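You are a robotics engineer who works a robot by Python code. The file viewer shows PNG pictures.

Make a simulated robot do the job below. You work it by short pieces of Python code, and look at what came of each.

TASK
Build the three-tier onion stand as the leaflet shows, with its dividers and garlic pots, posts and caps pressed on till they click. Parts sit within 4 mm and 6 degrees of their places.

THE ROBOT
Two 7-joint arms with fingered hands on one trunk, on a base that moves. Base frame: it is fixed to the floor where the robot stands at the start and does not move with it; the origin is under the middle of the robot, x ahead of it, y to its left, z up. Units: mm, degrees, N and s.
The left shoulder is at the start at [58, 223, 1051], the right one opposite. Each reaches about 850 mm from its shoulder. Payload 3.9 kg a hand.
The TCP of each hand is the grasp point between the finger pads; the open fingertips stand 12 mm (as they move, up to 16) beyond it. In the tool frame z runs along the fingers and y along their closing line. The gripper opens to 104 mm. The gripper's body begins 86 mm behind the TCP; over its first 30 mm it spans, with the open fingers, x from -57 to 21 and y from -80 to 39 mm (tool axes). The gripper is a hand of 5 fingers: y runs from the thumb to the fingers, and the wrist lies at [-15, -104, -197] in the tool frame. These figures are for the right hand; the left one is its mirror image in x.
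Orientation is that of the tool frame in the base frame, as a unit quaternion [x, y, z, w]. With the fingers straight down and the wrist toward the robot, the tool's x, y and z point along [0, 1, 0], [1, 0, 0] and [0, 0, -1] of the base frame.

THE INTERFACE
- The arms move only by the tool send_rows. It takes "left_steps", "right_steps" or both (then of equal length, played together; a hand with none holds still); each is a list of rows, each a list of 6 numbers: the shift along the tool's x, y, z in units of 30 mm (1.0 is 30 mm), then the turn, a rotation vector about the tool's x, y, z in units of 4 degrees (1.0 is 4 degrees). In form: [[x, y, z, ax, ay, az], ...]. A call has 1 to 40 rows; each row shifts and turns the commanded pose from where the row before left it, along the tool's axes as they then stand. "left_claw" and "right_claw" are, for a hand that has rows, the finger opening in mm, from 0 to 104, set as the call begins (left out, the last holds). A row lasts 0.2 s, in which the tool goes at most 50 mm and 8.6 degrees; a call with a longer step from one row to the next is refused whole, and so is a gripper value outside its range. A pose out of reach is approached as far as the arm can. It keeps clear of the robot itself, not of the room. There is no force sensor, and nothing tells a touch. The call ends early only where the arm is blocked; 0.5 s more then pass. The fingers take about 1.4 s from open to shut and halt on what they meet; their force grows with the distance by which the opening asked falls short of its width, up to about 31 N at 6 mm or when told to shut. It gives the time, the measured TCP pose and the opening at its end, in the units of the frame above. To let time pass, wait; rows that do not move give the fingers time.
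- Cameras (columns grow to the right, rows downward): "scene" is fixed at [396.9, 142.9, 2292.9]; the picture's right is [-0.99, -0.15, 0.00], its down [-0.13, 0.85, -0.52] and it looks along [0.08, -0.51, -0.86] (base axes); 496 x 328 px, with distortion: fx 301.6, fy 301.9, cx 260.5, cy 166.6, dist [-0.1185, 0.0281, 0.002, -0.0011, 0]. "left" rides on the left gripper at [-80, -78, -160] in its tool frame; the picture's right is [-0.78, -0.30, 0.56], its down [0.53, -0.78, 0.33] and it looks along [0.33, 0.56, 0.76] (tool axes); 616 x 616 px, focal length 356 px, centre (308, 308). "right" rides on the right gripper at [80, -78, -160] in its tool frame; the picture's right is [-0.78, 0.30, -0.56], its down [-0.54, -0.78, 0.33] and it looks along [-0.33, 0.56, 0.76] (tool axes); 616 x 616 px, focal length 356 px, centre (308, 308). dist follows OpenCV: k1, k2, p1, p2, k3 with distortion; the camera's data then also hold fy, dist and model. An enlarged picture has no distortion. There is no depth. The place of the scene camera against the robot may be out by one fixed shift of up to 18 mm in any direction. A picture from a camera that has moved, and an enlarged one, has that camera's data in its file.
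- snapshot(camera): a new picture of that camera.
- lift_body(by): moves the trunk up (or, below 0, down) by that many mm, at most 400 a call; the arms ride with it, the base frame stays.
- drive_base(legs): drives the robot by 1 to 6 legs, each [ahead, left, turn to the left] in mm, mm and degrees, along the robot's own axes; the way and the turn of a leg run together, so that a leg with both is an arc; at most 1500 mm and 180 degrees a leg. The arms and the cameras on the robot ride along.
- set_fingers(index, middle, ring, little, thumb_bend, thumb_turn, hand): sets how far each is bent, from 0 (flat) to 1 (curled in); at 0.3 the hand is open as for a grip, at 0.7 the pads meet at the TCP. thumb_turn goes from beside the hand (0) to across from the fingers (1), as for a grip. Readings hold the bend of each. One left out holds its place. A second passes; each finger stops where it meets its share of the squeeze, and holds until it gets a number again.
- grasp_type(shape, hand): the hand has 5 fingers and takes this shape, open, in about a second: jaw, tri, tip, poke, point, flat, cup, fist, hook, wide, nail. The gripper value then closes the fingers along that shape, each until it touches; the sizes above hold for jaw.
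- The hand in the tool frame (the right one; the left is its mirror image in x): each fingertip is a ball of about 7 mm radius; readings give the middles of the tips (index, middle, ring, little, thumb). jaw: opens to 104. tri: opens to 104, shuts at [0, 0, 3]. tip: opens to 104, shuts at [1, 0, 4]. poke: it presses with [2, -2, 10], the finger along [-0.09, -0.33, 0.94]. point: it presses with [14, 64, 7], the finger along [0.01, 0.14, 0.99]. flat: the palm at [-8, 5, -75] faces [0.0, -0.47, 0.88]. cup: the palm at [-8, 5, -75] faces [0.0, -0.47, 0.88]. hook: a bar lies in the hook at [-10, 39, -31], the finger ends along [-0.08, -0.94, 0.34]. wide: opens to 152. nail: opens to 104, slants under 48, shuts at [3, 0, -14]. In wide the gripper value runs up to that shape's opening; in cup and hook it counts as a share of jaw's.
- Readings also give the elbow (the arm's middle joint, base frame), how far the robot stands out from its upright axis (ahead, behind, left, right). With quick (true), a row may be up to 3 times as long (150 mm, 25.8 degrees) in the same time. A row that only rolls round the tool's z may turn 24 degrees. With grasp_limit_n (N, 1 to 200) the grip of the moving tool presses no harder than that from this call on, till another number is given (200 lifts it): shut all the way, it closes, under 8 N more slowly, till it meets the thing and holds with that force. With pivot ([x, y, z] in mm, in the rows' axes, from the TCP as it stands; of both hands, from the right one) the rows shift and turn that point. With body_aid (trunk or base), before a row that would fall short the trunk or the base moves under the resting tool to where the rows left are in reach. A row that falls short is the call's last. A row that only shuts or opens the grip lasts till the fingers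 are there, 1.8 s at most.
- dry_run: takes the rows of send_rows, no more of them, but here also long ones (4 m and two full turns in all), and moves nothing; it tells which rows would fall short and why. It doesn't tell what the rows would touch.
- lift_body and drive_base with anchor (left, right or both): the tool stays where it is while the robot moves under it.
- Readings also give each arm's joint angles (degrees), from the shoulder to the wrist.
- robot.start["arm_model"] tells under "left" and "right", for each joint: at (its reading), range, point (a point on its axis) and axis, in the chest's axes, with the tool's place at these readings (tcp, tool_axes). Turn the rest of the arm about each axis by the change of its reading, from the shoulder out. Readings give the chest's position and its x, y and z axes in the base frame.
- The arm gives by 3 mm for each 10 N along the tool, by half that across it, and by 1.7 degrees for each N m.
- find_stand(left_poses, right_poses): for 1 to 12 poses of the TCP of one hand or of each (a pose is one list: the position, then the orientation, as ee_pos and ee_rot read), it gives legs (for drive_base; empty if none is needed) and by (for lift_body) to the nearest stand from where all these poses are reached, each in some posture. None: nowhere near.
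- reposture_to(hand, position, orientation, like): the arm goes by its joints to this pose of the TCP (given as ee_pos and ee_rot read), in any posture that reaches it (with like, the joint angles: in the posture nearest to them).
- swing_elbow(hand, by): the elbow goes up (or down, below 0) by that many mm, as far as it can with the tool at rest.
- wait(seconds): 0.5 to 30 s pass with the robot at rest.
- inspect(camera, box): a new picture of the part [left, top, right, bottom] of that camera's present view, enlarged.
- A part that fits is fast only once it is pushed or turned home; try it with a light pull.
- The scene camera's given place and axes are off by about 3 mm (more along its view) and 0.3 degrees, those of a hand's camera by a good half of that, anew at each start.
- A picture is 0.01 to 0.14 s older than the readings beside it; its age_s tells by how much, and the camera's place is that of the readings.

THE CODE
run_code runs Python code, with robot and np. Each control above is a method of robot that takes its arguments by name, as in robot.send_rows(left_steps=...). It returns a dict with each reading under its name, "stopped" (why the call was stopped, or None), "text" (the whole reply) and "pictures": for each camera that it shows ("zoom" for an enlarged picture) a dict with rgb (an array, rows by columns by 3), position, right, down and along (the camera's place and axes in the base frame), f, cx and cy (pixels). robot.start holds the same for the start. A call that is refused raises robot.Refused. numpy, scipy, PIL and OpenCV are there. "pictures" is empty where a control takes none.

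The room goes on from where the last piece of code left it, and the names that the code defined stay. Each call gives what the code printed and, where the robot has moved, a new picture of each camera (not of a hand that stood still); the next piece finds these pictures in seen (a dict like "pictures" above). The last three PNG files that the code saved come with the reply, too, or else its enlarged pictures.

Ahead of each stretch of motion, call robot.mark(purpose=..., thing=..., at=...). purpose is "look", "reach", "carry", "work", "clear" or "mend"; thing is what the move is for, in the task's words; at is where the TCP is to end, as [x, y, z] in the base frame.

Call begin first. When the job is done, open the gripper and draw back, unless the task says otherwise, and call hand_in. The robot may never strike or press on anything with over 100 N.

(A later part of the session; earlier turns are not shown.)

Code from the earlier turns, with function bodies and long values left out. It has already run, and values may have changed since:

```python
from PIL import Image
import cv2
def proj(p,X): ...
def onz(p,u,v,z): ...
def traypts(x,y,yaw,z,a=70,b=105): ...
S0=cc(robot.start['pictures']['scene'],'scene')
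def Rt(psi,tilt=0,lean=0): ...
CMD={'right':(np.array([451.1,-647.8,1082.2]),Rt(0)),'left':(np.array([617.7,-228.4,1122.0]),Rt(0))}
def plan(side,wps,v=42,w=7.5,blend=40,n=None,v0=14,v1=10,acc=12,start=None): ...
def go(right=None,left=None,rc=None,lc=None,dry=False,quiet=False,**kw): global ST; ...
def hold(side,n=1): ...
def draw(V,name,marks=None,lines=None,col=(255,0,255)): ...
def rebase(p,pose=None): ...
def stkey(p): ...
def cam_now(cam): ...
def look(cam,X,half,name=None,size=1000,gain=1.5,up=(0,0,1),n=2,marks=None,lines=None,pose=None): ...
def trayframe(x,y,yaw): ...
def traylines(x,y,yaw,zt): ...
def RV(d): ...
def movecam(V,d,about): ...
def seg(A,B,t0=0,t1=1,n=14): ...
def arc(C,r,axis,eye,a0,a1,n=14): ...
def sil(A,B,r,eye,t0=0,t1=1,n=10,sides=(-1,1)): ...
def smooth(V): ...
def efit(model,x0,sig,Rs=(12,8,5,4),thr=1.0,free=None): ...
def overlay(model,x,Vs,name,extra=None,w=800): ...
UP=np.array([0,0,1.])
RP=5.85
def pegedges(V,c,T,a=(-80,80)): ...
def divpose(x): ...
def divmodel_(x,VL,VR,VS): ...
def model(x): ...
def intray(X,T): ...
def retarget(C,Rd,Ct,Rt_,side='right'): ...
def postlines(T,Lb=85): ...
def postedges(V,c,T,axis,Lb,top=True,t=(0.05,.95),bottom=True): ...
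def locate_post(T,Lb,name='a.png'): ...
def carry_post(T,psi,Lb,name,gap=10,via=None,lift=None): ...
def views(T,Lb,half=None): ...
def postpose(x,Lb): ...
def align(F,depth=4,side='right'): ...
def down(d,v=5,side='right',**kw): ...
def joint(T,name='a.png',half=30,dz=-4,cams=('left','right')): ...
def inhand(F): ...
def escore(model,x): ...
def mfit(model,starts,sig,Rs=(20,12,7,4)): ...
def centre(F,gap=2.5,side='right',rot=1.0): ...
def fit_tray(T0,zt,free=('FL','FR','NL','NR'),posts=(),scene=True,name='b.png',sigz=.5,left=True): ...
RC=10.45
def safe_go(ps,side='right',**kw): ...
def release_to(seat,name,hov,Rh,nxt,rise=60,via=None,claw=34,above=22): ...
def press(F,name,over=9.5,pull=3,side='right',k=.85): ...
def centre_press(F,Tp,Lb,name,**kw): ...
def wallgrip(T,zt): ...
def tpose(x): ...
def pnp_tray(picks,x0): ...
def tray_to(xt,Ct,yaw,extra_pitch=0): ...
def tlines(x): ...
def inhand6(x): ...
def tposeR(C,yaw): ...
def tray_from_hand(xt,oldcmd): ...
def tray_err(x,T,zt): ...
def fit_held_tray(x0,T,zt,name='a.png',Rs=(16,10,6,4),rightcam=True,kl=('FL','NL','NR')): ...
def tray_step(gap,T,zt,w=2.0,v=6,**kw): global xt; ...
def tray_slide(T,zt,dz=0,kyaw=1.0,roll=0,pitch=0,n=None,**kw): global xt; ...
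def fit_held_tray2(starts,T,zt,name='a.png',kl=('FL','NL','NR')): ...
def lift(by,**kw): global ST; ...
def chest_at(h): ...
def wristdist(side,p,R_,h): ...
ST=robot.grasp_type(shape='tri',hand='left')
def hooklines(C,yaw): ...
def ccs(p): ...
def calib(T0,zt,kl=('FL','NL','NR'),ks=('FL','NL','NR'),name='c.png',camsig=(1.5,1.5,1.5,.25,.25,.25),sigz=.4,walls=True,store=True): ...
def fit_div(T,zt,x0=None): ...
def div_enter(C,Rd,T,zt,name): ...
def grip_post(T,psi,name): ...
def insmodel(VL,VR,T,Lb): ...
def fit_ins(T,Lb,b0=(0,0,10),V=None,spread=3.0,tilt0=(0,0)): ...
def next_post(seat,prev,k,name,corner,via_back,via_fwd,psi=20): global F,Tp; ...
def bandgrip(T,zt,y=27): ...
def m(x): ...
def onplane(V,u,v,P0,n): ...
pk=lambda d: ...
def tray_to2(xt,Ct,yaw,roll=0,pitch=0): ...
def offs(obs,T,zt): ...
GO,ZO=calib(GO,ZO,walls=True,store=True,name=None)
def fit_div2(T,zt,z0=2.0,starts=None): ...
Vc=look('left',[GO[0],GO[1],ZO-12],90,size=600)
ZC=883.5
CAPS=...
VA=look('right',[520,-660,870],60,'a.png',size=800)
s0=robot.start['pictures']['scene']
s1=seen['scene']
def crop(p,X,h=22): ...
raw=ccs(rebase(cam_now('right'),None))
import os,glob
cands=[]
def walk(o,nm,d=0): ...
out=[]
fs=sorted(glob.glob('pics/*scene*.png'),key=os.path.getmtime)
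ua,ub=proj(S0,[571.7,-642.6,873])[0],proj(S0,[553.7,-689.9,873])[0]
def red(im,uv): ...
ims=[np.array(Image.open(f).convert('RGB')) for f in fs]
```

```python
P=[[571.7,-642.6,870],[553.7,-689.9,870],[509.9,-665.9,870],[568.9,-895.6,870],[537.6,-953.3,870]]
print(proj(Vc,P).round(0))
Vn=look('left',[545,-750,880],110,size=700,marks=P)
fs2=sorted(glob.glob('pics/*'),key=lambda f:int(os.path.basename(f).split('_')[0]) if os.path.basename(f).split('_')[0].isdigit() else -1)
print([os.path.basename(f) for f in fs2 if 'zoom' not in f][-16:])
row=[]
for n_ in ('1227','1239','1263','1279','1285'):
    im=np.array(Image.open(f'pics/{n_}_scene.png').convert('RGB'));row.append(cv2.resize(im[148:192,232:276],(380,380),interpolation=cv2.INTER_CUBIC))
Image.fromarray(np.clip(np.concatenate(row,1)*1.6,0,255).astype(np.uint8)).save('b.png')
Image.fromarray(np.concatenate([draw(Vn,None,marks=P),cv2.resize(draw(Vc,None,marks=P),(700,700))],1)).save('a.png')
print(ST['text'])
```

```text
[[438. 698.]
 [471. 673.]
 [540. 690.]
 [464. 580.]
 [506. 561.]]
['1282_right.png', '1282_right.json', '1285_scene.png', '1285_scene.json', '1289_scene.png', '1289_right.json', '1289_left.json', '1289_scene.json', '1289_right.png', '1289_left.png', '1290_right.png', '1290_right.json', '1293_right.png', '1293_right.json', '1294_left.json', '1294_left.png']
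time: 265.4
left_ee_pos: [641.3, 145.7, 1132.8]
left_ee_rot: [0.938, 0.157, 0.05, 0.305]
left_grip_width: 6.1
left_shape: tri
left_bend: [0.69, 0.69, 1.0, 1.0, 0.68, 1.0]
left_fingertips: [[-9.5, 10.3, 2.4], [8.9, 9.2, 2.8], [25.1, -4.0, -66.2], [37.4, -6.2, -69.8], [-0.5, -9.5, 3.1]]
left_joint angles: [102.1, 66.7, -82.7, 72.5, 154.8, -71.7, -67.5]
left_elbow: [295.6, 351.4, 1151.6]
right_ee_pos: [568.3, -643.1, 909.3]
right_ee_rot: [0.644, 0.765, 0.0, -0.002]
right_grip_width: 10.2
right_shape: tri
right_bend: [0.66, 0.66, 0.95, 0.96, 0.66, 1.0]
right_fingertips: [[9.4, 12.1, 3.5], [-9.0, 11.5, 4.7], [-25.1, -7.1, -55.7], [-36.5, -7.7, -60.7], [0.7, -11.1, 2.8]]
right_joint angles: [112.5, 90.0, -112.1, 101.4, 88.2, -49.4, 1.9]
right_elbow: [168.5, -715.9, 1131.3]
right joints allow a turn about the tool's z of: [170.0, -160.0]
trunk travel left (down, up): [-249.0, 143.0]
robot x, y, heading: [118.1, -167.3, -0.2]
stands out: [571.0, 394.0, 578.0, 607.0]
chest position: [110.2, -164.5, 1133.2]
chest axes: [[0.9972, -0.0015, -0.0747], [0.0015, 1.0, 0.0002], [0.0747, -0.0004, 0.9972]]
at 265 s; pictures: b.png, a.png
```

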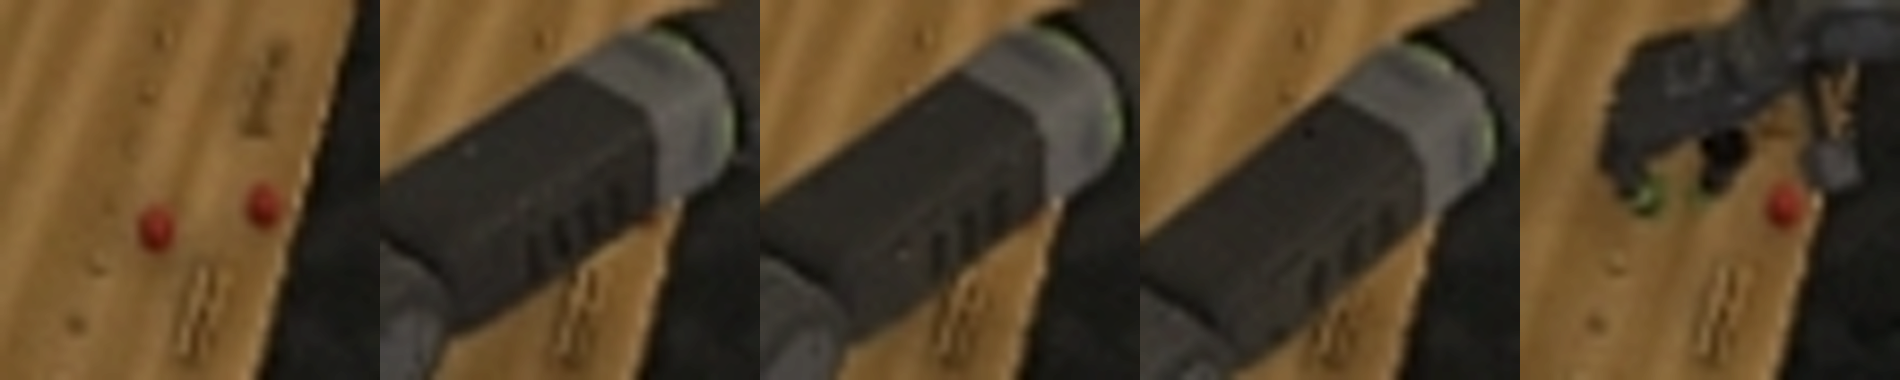

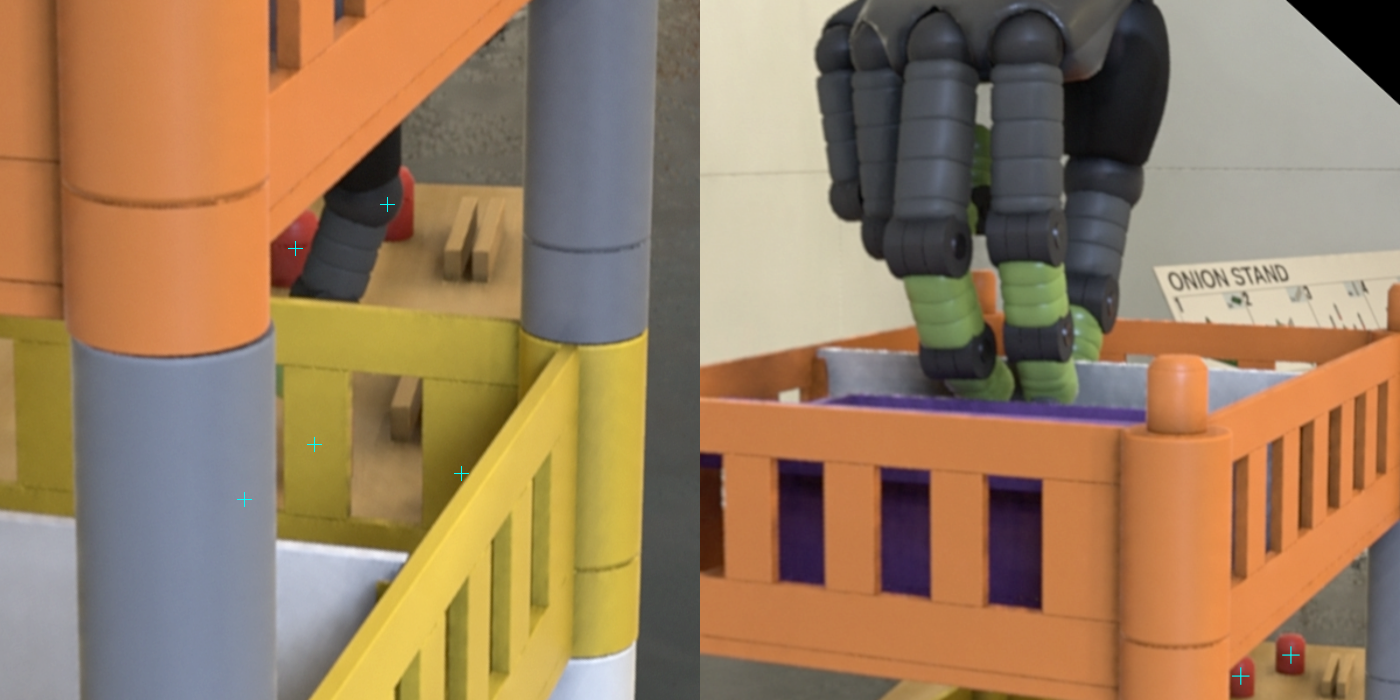

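```python
def capedges(V,c,B,a=UP,h=19,top=True):
    e=c['position'];L=sil(B+1*a,B+h*a,RC,e,n=7)+[arc(B+.3*a,RC,a,e,-75,75,12)]
    if top:L+=[arc(B+26*a,7.6,a,e,130,230,8),arc(B+14.6*a,RC,a,e,-70,70,10)]
    return [(V,c,l) for l in L]
def locate_cap(T,name='a.png',w=500):
    V=look('right',T-[0,0,12],26,size=600)
    m=lambda x:capedges(V,V,T-26*UP+x)
    x,cv_=mfit(m,[np.r_[dx,dy,0] for dx,dy in((0,0),(2.5,0),(-2.5,0),(0,2.5),(0,-2.5))],[3,3,.5],Rs=(24,14,8,5));print('cap offset',x.round(2),'top',T+x)
    if name:overlay(m,x,[V],name,w=w)
    return T+x
CAPS[1]=locate_cap(onz(VA,286,101,ZC),'a.png');CAPS[2]=locate_cap(onz(VA,477,339,ZC),'b.png')
```

```text
scores [201, 201, 201, 136, 132]
fit: edges found 79%, median 0.9 px
cap offset [ 1.5 -0.9 -0.3] top [ 556.5 -693.4  883.1]
scores [223, 223, 134, 123, 123]
fit: edges found 97%, median 1.0 px
cap offset [ 0.2 -0.8  0.2] top [ 511.8 -668.7  883.7]
at 265 s; pictures: a.png, b.png
```

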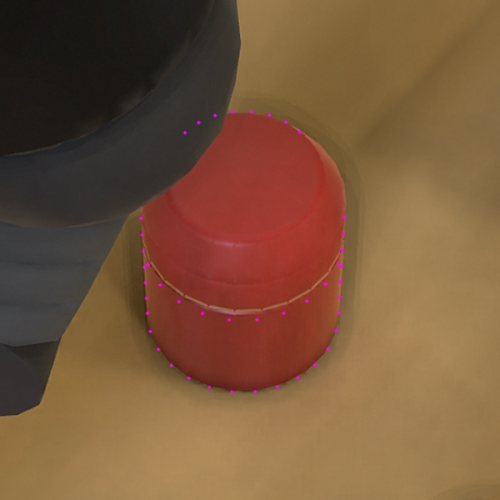

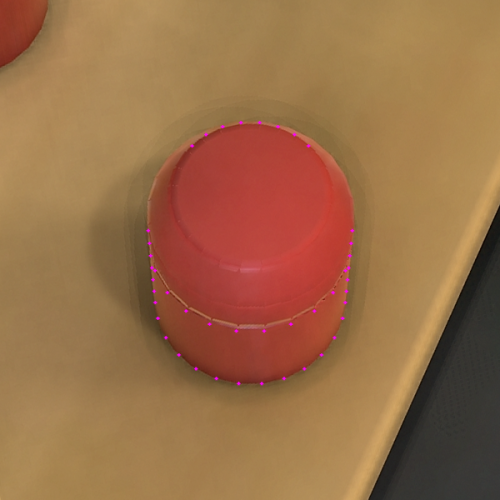

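```python
COFF=np.array([-.3,-1,-6.5])  # cap top in the tool frame
T=CAPS[1]-[1,0,0];T[2]=ZC;Rh=Rt(10);pg=T-Rh@COFF
robot.mark(purpose='reach',thing='red cap',at=pg.round(1).tolist())
p,R_=CMD['right']
safe_go(plan('right',[(np.r_[pg[:2],915],Rh),(pg,Rh)],v=16,blend=14,v0=8,v1=4,acc=4),rc=36)
T2=locate_cap(T,'a.png',w=600);print('in tool',Rh.T@(T2-pg),ST['right_fingertips'])
```

```text
t 268.1 8 rows
right cmd [ 556.4 -693.   877. ] meas-cmd [-0.6  2.1 -0.3] rot(base) [0.15, 0.18, -0.18] w 36.1 q [107.8, 92.0, -113.0, 94.2, 95.5, -44.2, -10.9] el [159.3, -718.2, 1125.7]
scores [104, 86, 85, 76, 71]
fit: edges found 36%, median 1.5 px
cap offset [-0.6 -3.9 -0.1] top [ 554.9 -697.3  883.4]
in tool [-4.  -2.3 -6.4] [[9.1, 25.3, 3.9], [-8.3, 25.3, 4.0], [-25.1, -7.1, -55.7], [-36.5, -7.7, -60.7], [0.2, -26.1, 2.6]]
at 268 s; pictures: scene, right, a.png
```

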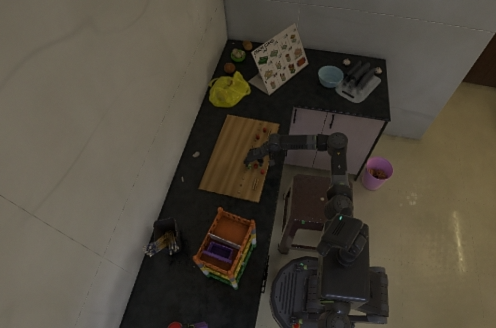

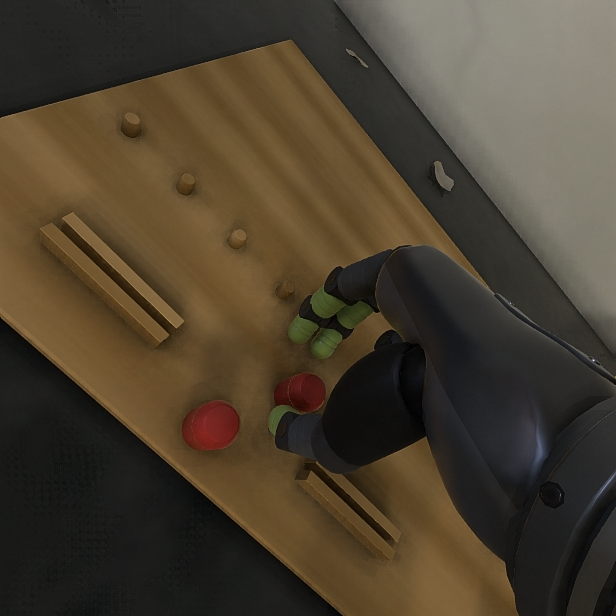

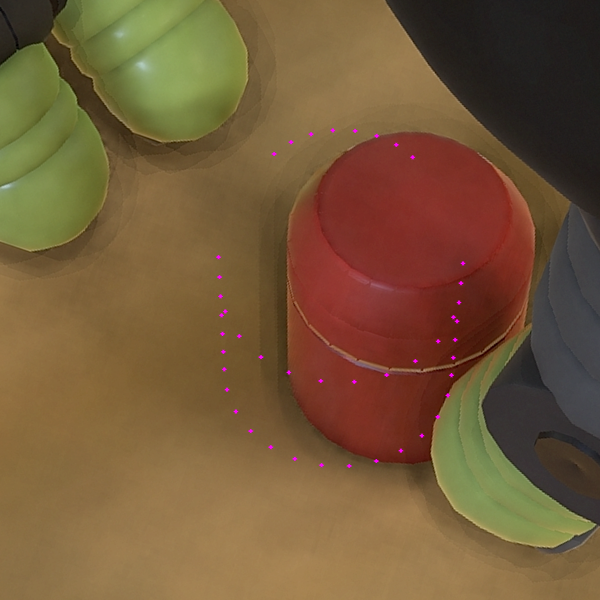

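```python
Tn=locate_cap(np.array([551.4,-702.2,ZC]),'a.png');T2n=locate_cap(CAPS[2]+[-2.8,-2.6,0],'b.png')
Tn2=locate_cap(Tn,None);print(robot.snapshot(camera='right').get('time'))
V=look('right',Tn+[-10,-20,-20],50,'c.png',size=700)
```

```text
scores [203, 203, 202, 202, 187]
fit: edges found 79%, median 1.2 px
cap offset [ 0.3 -0.1 -0.7] top [ 551.7 -702.3  882.8]
scores [243, 243, 243, 133, 104]
fit: edges found 100%, median 0.5 px
cap offset [0.6 1.  0.3] top [ 509.6 -670.2  884. ]
scores [208, 207, 207, 207, 207]
fit: edges found 84%, median 1.2 px
cap offset [-0.  -0.1 -0. ] top [ 551.7 -702.3  882.8]
None
at 268 s; pictures: a.png, b.png, c.png
```

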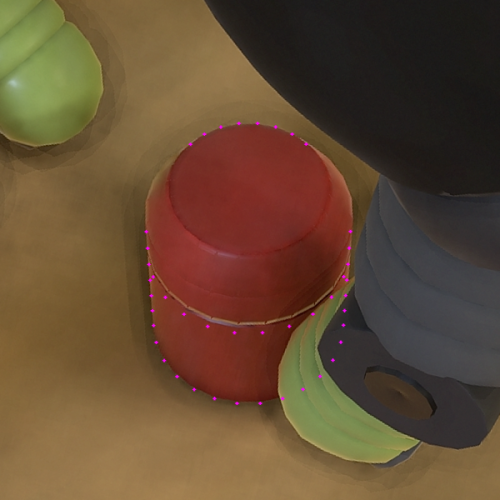

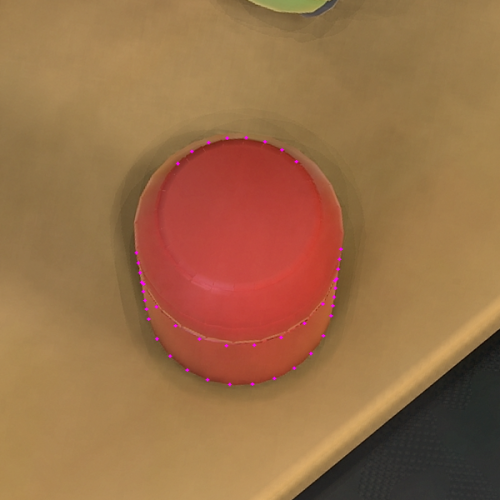

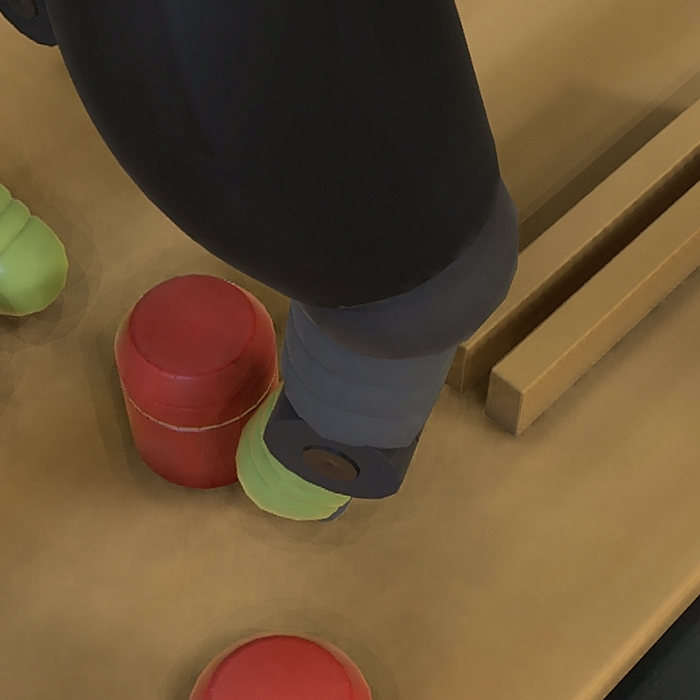

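```python
T=Tn+[-.8,-2.2,0];T[2]=ZC;pg=T-Rh@COFF
robot.mark(purpose='reach',thing='red cap',at=pg.round(1).tolist())
go(right=plan('right',[(pg,Rh)],v=8,v0=8,v1=8))
T2=locate_cap(T,'a.png',w=500);e=Rh.T@(T2-pg);print('in tool',e)
if abs(e[0])<2.8 and abs(e[1]+1)<4:
    r=go(right=hold('right'),rc=0,grasp_limit_n=12,quiet=True);print(r['right_grip_width'],r['right_fingertips'])
    T3=locate_cap(T,'b.png',w=500);print('in tool',Rh.T@(T3-pg))
```

```text
t 268.9 2 rows
right cmd [ 551.9 -704.   877. ] meas-cmd [-0.6  1.6 -0.9] rot(base) [0.15, 0.18, -0.1] w 36.1 q [107.6, 92.8, -112.6, 92.9, 97.3, -44.7, -13.8] el [153.8, -715.3, 1121.7]
scores [209, 209, 185, 132, 110]
fit: edges found 88%, median 1.1 px
cap offset [ 0.4  1.8 -0.6] top [ 551.3 -702.7  882.9]
in tool [ 1.4 -0.3 -5.9]
12.3 [[9.5, 15.0, 4.1], [-8.3, 8.3, 2.6], [-25.1, -7.1, -55.7], [-36.2, -8.1, -62.7], [-0.6, -16.0, 3.0]]
scores [219, 140, 129, 101, 95]
fit: edges found 75%, median 0.5 px
cap offset [ 1.1  3.7 -1.2] top [ 552.  -700.7  882.3]
in tool [ 3.2  0.7 -5.3]
at 270 s; pictures: scene, right, a.png, b.png
```

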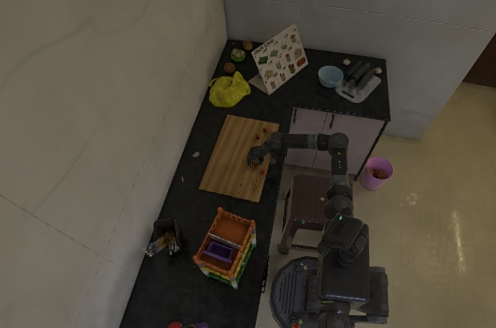

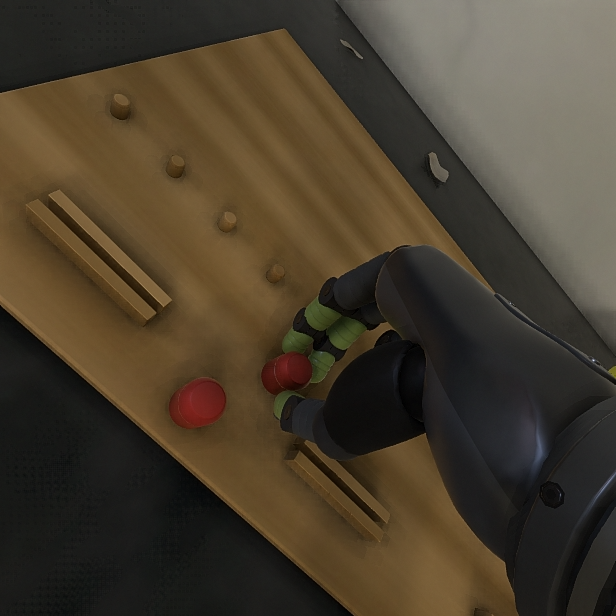

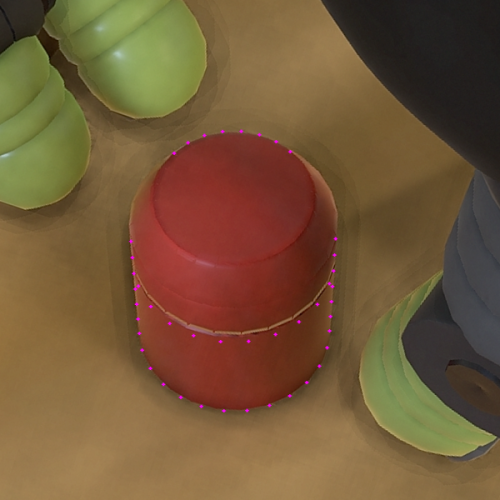

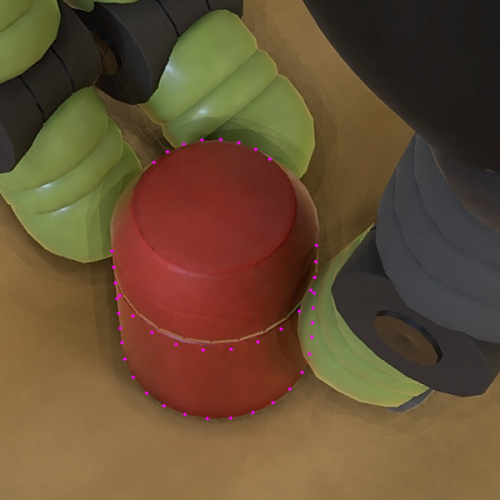

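```python
def cap_carry(k,Bt,psi=20,gap=12,via=(585,-440,1238)):
    """Bt: cap bottom in the tool frame"""
    Tp=traypts(*GO,ZO)[k];Rp=Rt(psi);hv=Tp+[0,0,gap]-Rp@Bt;p,R_=CMD['right']
    ps=plan('right',[(p+[0,0,70],R_),(np.array(via,float),Rt((psi+np.degrees(np.arctan2(R_[1,1],R_[0,1])))/2)),(hv+[0,0,26],Rp),(hv,Rp)],blend=[38,100,26],v0=9,v1=5,acc=9)
    robot.mark(purpose='carry',thing='red cap',at=(hv-[0,0,gap+14]).round(1).tolist())
    safe_go(ps);print(ST['right_fingertips']);return Tp
def capmodel(VL,VR,T):
    def pp(x):
        a=np.r_[np.tan(np.radians(x[3:5])),1];a/=np.linalg.norm(a);B=T+x[:3];return B+26*a,a,B
    def m(x):
        Tt,a,B=pp(x);Tp=T+x[5:8];cr=movecam(VR,np.r_[x[8:11],0,0,0],T);e=VL['position'];er=cr['position']
        E=[(VL,VL,l) for l in sil(B+1*a,B+9*a,RC,e,n=6)+[arc(B+.3*a,RC,a,e,-70,70,10),arc(B+16*a,RC,a,e,-25,35,6),arc(B+26*a,7.6,a,e,150,210,4)]]
        E+=[(VR,cr,l) for l in sil(B+1*a,B+9*a,RC,er,n=5,sides=(-1,))+[arc(B+.3*a,RC,a,er,-80,50,12),arc(B+16*a,RC,a,er,-70,60,10),arc(B+26*a,7.6,a,er,120,240,10),arc(B+26*a,7.6,a,er,-70,70,8)]]
        E+=[(VL,VL,l) for l in sil(Tp-12*UP,Tp-4*UP,RP,e,n=6)+[arc(Tp-.2*UP,3.9,UP,e,130,230,4),arc(Tp-14*UP,RP,UP,e,-60,60,5)]]
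        E+=[(VR,cr,l) for l in [arc(Tp-14*UP,RC,UP,er,-80,80,12),arc(Tp-14*UP,RP,UP,er,-70,70,8)]+sil(Tp-13*UP,Tp-7*UP,RP,er,n=4)]
        return E
    return m,pp
def fit_cap(T,b0,spread=3,V=None):
    VL,VR=V or (look('left',T+[0,0,b0[2]/2+4],38,size=700),look('right',T+[0,0,b0[2]/2],34,size=700));m,pp=capmodel(VL,VR,T)
    starts=[np.r_[np.array(b0)+[dx,dy,0],0,0,0,0,0,cx,cy,0] for dx,dy,cx,cy in((0,0,0,0),(spread,0,spread,0),(-spread,0,-spread,0),(0,spread,0,spread),(0,-spread,0,-spread),(spread,0,0,0),(-spread,0,0,0),(0,spread,0,0),(0,-spread,0,0))]
    x,cv_=mfit(m,starts,[5,5,2.5,4,4,1.2,1.2,.7,2,2,1.5],Rs=(26,16,9,5))
    Tt,a,B=pp(x);Tp=T+x[5:8];F=dict(x=x,top=Tt,a=a,B=B,T=Tp,V=(VL,VR))
    with np.printoptions(precision=2):print('peg',x[5:8],'cam',x[8:11],'bottom-peg',B-Tp,'tilt',x[3:5],'in hand',*inhand(F))
    overlay(m,x,[VL,VR],'a.png',w=700);return F
Bt=np.array([3.2,.7,20.0])
Tp=cap_carry('FL',Bt);F=fit_cap(Tp,(0,0,12))
```

```text
t 276.5 24 rows
right cmd [ 677.9 -100.  1209.5] meas-cmd [-0.1 -1.5  1.1] rot(base) [-0.23, -0.12, -0.37] w 10.1 q [128.1, 4.1, -92.5, 60.3, 96.6, -77.2, 39.2] el [424.4, -393.6, 1315.0]
[[9.1, 14.0, 3.7], [-9.2, 5.6, 2.8], [-25.0, -4.5, -66.0], [-37.5, -4.9, -70.7], [-0.1, -11.5, 2.6]]
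scores [846, 846, 846, 845, 842, 812, 798, 693, 658]
fit: edges found 95%, median 0.8 px
peg [ 0.51 -3.27  0.34] cam [-0.69 -2.34 -1.41] bottom-peg [-0.91  0.85 12.75] tilt [-1.81  5.99] in hand [ 5.85  1.1  -8.35] [ 3.02  0.94 17.49]
at 276 s; pictures: scene, right, a.png
```

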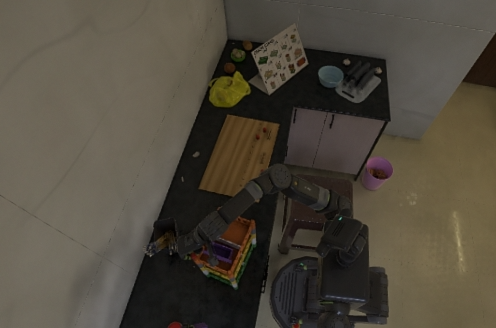

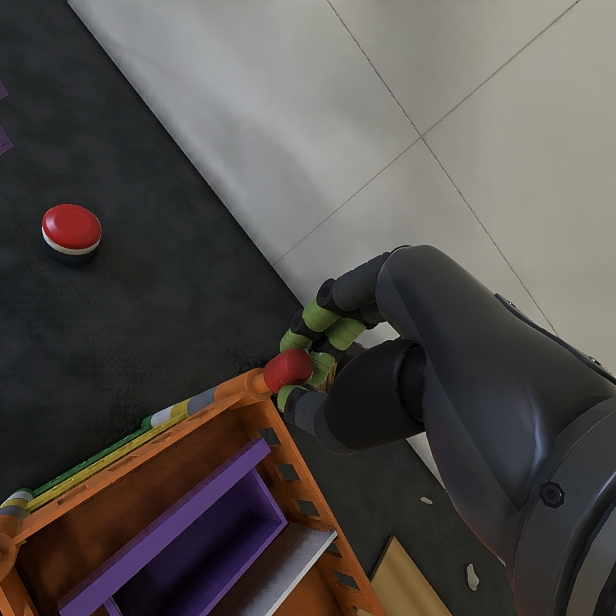

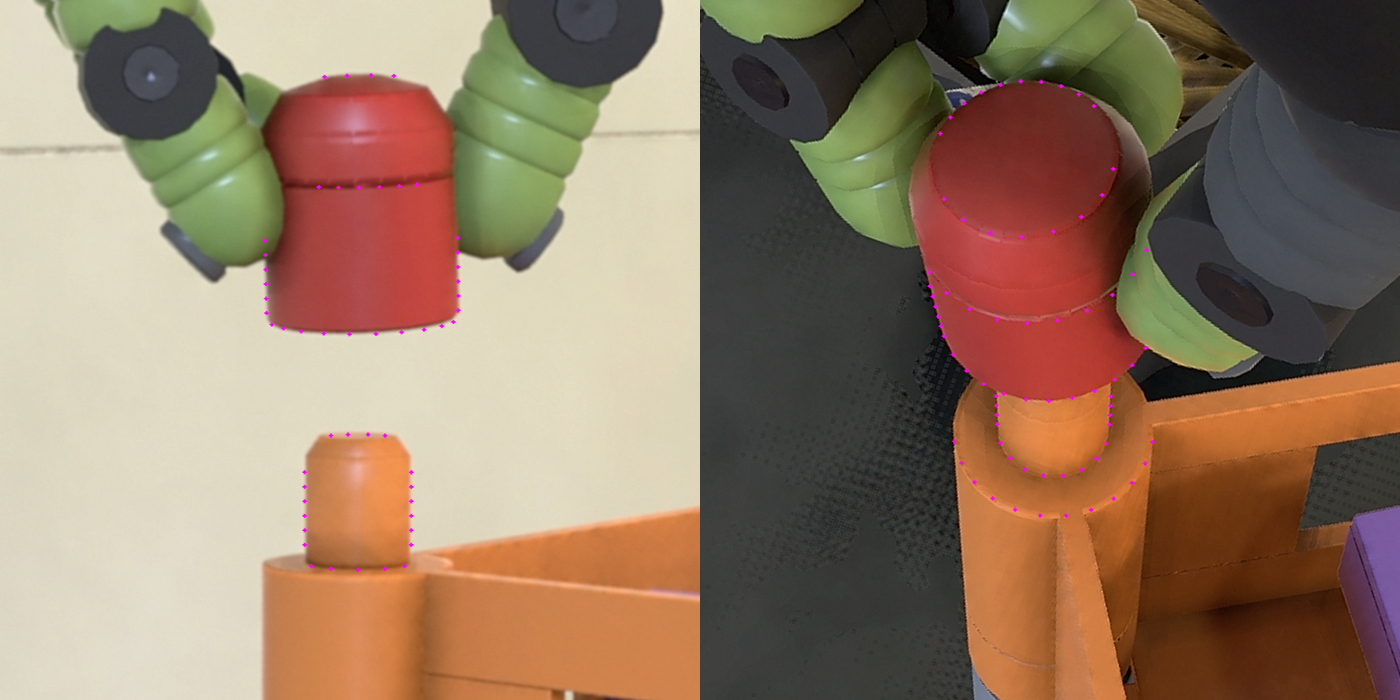

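```python
centre(F,gap=2.5);print(ST['right_fingertips'])
F=fit_cap(Tp+[0,-1.5,0],(0,0,2.5),spread=2)
```

```text
t 277.6 3 rows
right cmd [ 679.4 -102.8 1199.1] meas-cmd [-0.8 -0.3 -0.8] rot(base) [0.22, -0.13, -0.03] w 10.0 q [125.4, 8.4, -90.6, 64.4, 97.3, -73.4, 41.9] el [430.2, -416.7, 1299.4]
[[9.1, 14.0, 3.7], [-9.1, 5.9, 1.9], [-25.0, -4.5, -66.0], [-37.5, -4.9, -70.7], [-1.6, -12.8, 2.4]]
scores [789, 789, 789, 788, 788, 788, 787, 758, 550]
fit: edges found 92%, median 1.0 px
peg [ 0.2  -0.91  0.47] cam [ 0.21 -1.42 -2.5 ] bottom-peg [ 0.52 -0.28  3.59] tilt [-0.12  0.04] in hand [  6.2    0.31 -10.43] [ 3.33  0.19 15.42]
at 278 s; pictures: scene, right, a.png
```

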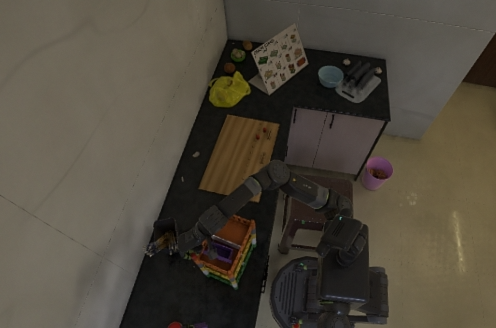

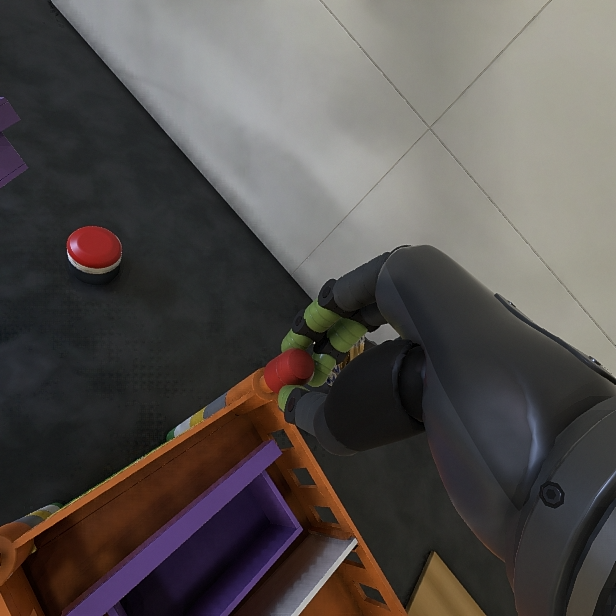

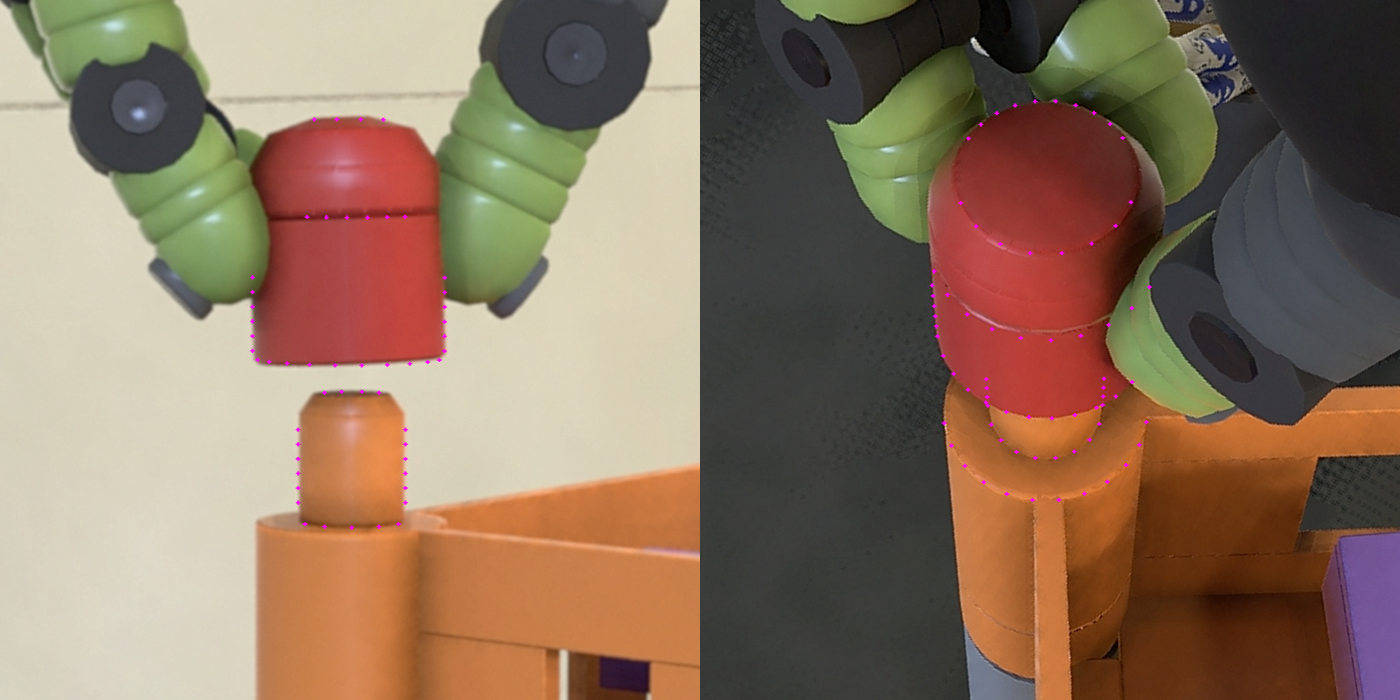

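```python
def cap_press(F,over=9.0,k=.85):
    p,R_=CMD['right'];d=F['B']-F['T'];seat=p-[d[0]*k,d[1]*k,d[2]+14]
    robot.mark(purpose='work',thing='red cap',at=(seat-[0,0,over]).round(1).tolist())
    zs=([max(15.2,min(14+d[2],16))] if np.hypot(*d[:2])>.8 or d[2]>3.8 else [])+[12.5,9,5,1,-2.5,-6,-over]
    go(right=[(seat+[0,0,z],R_) for z in zs]);print(ST['right_fingertips']);return seat
def cap_views(F):
    return [look('left',F['T']+[0,0,-5],24,size=450),look('right',F['T']+[0,0,-6],22,size=450),look('left',F['T']+[0,0,-68],20,size=450)]
seat=cap_press(F);Vs=cap_views(F)
Image.fromarray(np.concatenate([draw(V,None) for V in Vs],1)).save('b.png')
```

```text
t 279.5 7 rows
right cmd [ 679.  -102.5 1172.5] meas-cmd [-0.8 -0.9  6.4] rot(base) [0.28, -0.46, 0.04] w 11.6 q [123.6, 9.6, -91.2, 68.0, 95.1, -71.4, 44.2] el [434.4, -425.5, 1290.1]
[[9.1, 14.0, 3.7], [-9.1, 5.1, 1.5], [-25.0, -4.5, -66.0], [-37.5, -4.9, -70.7], [0.3, -11.9, 2.5]]
at 279 s; pictures: scene, right, b.png
```

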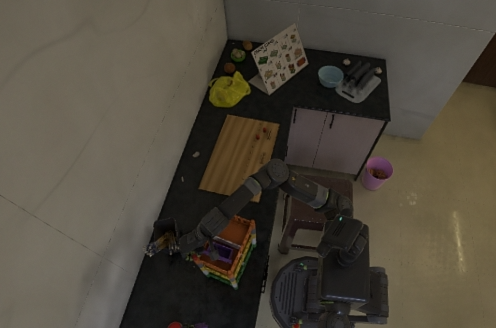

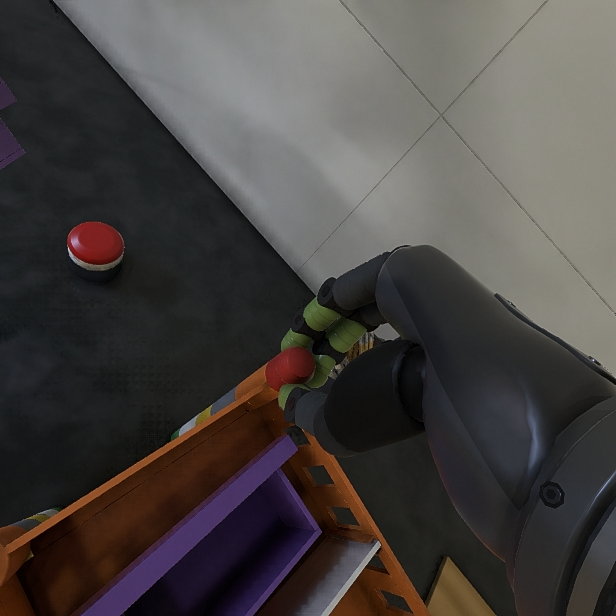

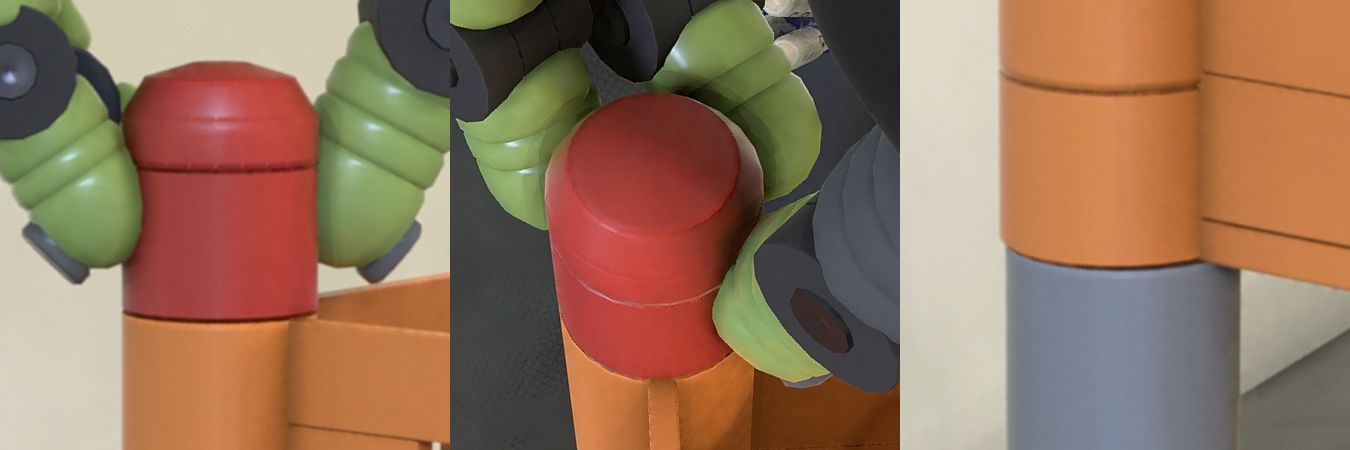

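```python
def cap_pull(F,seat,pull=1.5):
    R_=CMD['right'][1]
    go(right=[(seat+[0,0,z],R_) for z in(-4.5,-1,pull)]);return cap_views(F)
Vs=cap_pull(F,seat)
Image.fromarray(np.concatenate([draw(V,None) for V in Vs],1)).save('b.png')
V=look('scene',[530,-800,875],190,'a.png',size=700,up=(1,0,0),n=2,marks=[CAPS[k] for k in(2,3,4)])
```

```text
t 280.6 3 rows
right cmd [ 679.  -102.5 1183. ] meas-cmd [-0.6  1.  -1.1] rot(base) [-0.02, -0.11, 0.23] w 10.5 q [123.9, 9.1, -90.8, 67.2, 95.5, -72.5, 43.7] el [431.9, -421.5, 1292.7]
at 281 s; pictures: scene, b.png, a.png
```

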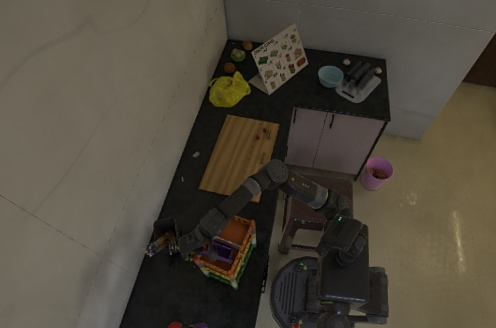

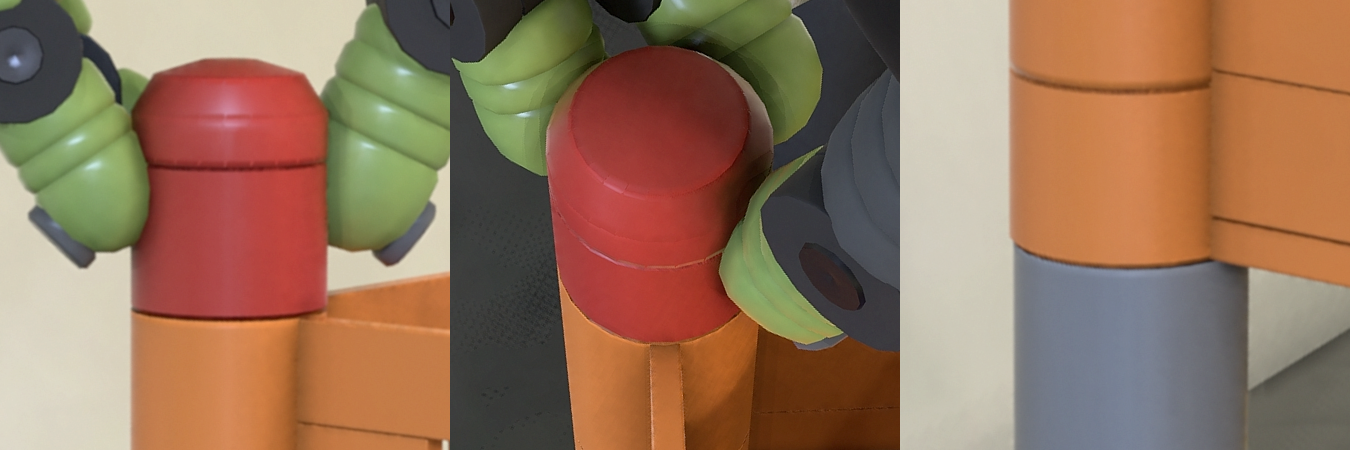

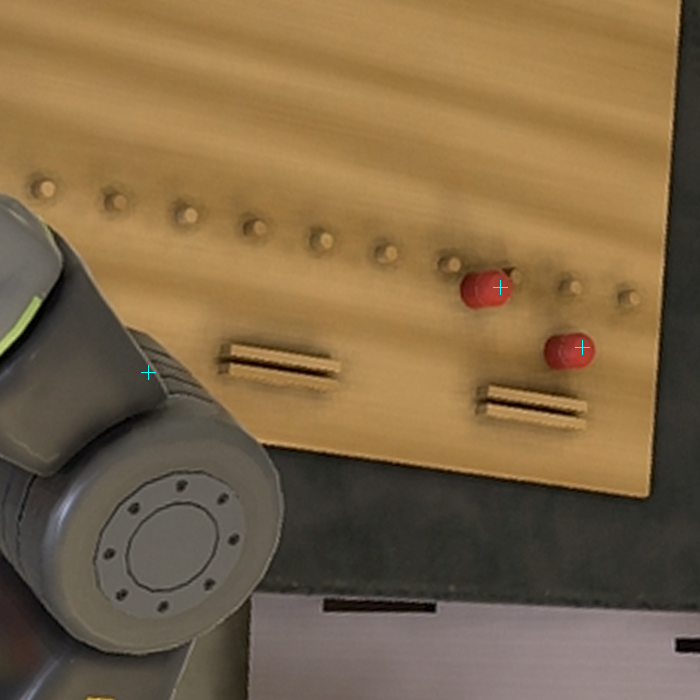

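```python
go(right=[(seat+[0,0,5],CMD['right'][1])]);Vs=cap_views(F)
Image.fromarray(np.concatenate([draw(V,None) for V in Vs],1)).save('b.png')
```

```text
t 281.1 1 rows
right cmd [ 679.  -102.5 1186.5] meas-cmd [-1.4  0.5 -0.1] rot(base) [-0.06, 0.06, -0.02] w 11.0 q [124.1, 8.9, -90.6, 66.5, 95.7, -72.8, 43.3] el [431.6, -418.4, 1292.8]
at 281 s; pictures: scene, right, b.png
```

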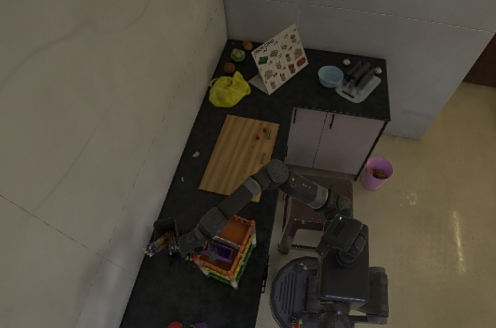

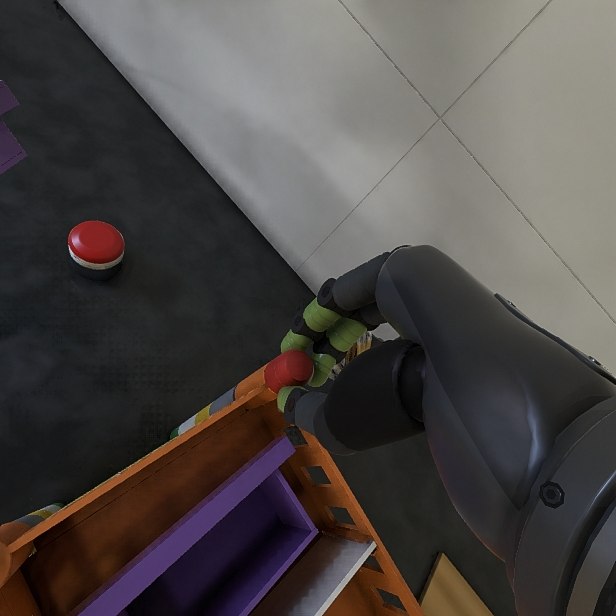

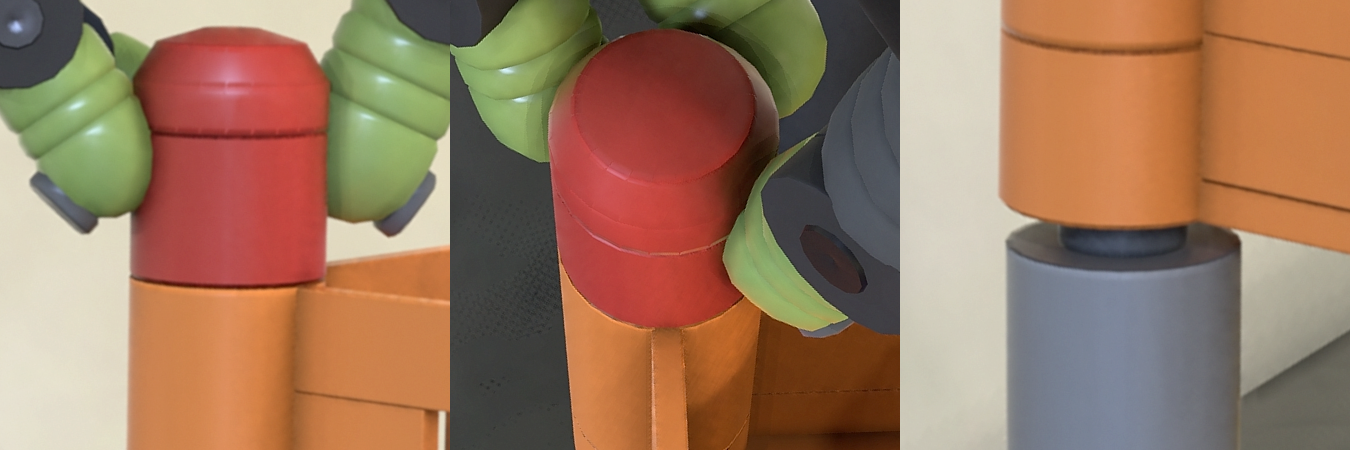

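```python
def cap_next(seat,T,psi,rise=52,via=(575,-430,1225),name='red cap'):
    R_=CMD['right'][1]
    go(right=[(seat+[0,0,.5],R_)],quiet=True);p=CMD['right'][0]
    robot.mark(purpose='clear',thing='red cap',at=(p+[0,0,rise]).round(1).tolist())
    go(right=hold('right'),rc=36,quiet=True)
    Rh=Rt(psi);pg=T-Rh@COFF;hov=pg+[0,0,36]
    robot.mark(purpose='reach',thing=name,at=pg.round(1).tolist())
    safe_go(plan('right',[(p+[0,0,rise],R_),(np.array(via,float),Rt((psi+20)/2)),(hov+[0,0,45],Rh),(hov,Rh)],blend=[28,80,42],v0=10,v1=5,acc=9))
CAPS[2]=np.array([509.,-668.6,ZC])
cap_next(seat,CAPS[2],0)
T=locate_cap(CAPS[2],'a.png')
Vs=[look('left',traypts(*GO,ZO)['FL']+[0,0,-30],50,size=500),look('scene',[GO[0],GO[1],ZO-20],150,size=500,up=(1,0,0),n=2)]
Image.fromarray(np.concatenate([draw(V,None) for V in Vs],1)).save('b.png')
```

```text
t 289.3 23 rows
right cmd [ 510.  -668.3  913. ] meas-cmd [-0.7 -2.   0.2] rot(base) [0.16, 0.16, -0.32] w 36.8 q [117.1, 102.6, -112.0, 110.7, 79.2, -55.7, 11.0] el [101.0, -710.2, 1103.9]
scores [229, 229, 229, 125, 111]
fit: edges found 95%, median 0.7 px
cap offset [ 1.4  1.2 -0.4] top [ 510.4 -667.4  883.1]
at 289 s; pictures: scene, right, a.png, b.png
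```

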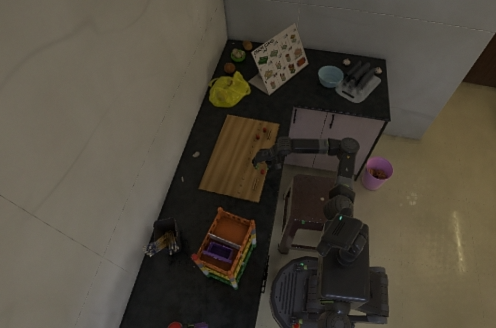

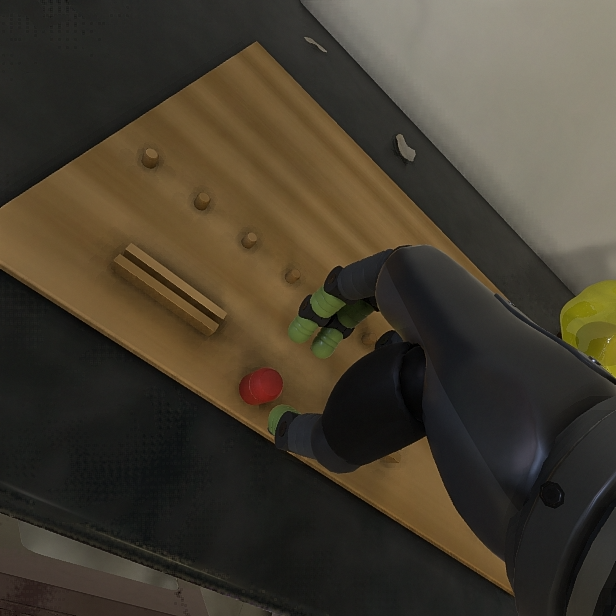

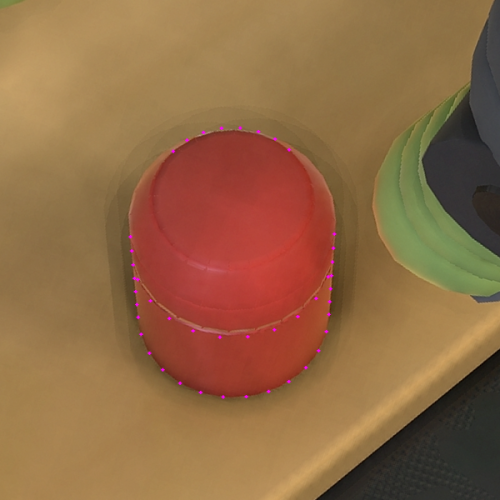

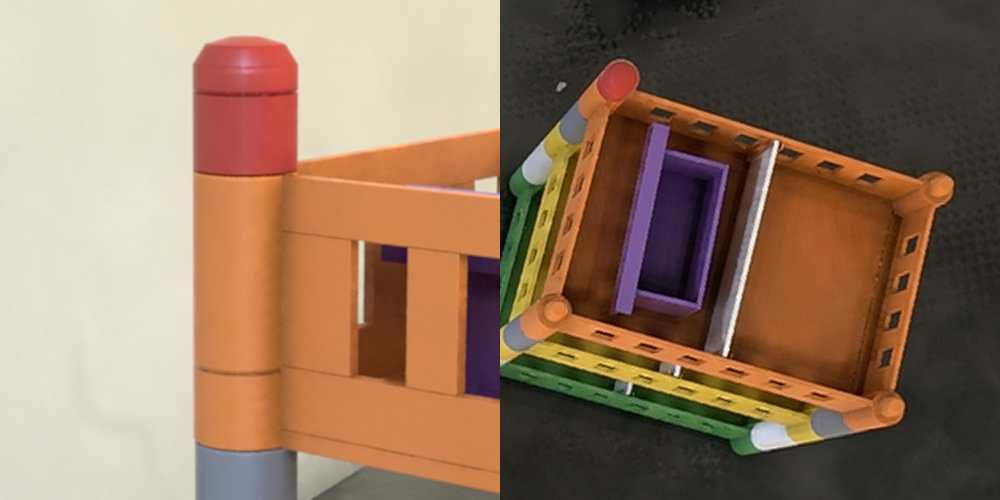

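```python
COFF=np.array([-.7,-1,-5.8])
def cap_grip(T):
    p,Rh=CMD['right'];err=np.array(ST['right_ee_pos'])-p;T=T+.5*err;T[2]=ZC;pg=T-Rh@COFF
    robot.mark(purpose='reach',thing='red cap',at=pg.round(1).tolist())
    safe_go(plan('right',[(pg,Rh)],v=16,v0=8,v1=4,acc=6))
    T2=locate_cap(T,None);e=Rh.T@(T2-pg);print('in tool',e)
    if abs(e[0]+.5)<2.4 and abs(e[1]+1)<4.5:
        r=go(right=hold('right'),rc=0,grasp_limit_n=12,quiet=True);print(r['right_grip_width'],r['right_fingertips'])
        T3=locate_cap(T2,'a.png',w=500);e=Rh.T@(T3-pg);print('in tool',e);return e+[0,0,25]
    draw(look('right',T-[0,0,12],30,size=500),'a.png')
Bt=cap_grip(T)
```

```text
t 290.3 4 rows
right cmd [ 511.  -667.7  877.7] meas-cmd [-2.   1.   1.4] rot(base) [0.16, 0.16, -0.32] w 36.8 q [113.7, 101.8, -115.9, 110.3, 76.5, -48.9, 12.9] el [106.3, -712.7, 1107.9]
scores [201, 201, 201, 124, 115]
fit: edges found 79%, median 0.4 px
cap offset [-0.2 -1.2 -0.6] top [ 509.8 -669.7  882.9]
in tool [-2.  -1.2 -5.2]
15.7 [[8.9, 14.8, 4.3], [-8.6, 13.9, 3.3], [-25.3, -6.9, -57.4], [-35.3, -8.1, -63.2], [-0.1, -14.9, 3.8]]
scores [201, 201, 106, 106, 90]
fit: edges found 75%, median 0.9 px
cap offset [ 3.3 -0.7 -0.9] top [ 513.1 -670.4  882. ]
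in tool [-2.6  2.  -4.3]
at 292 s; pictures: scene, right, a.png
```

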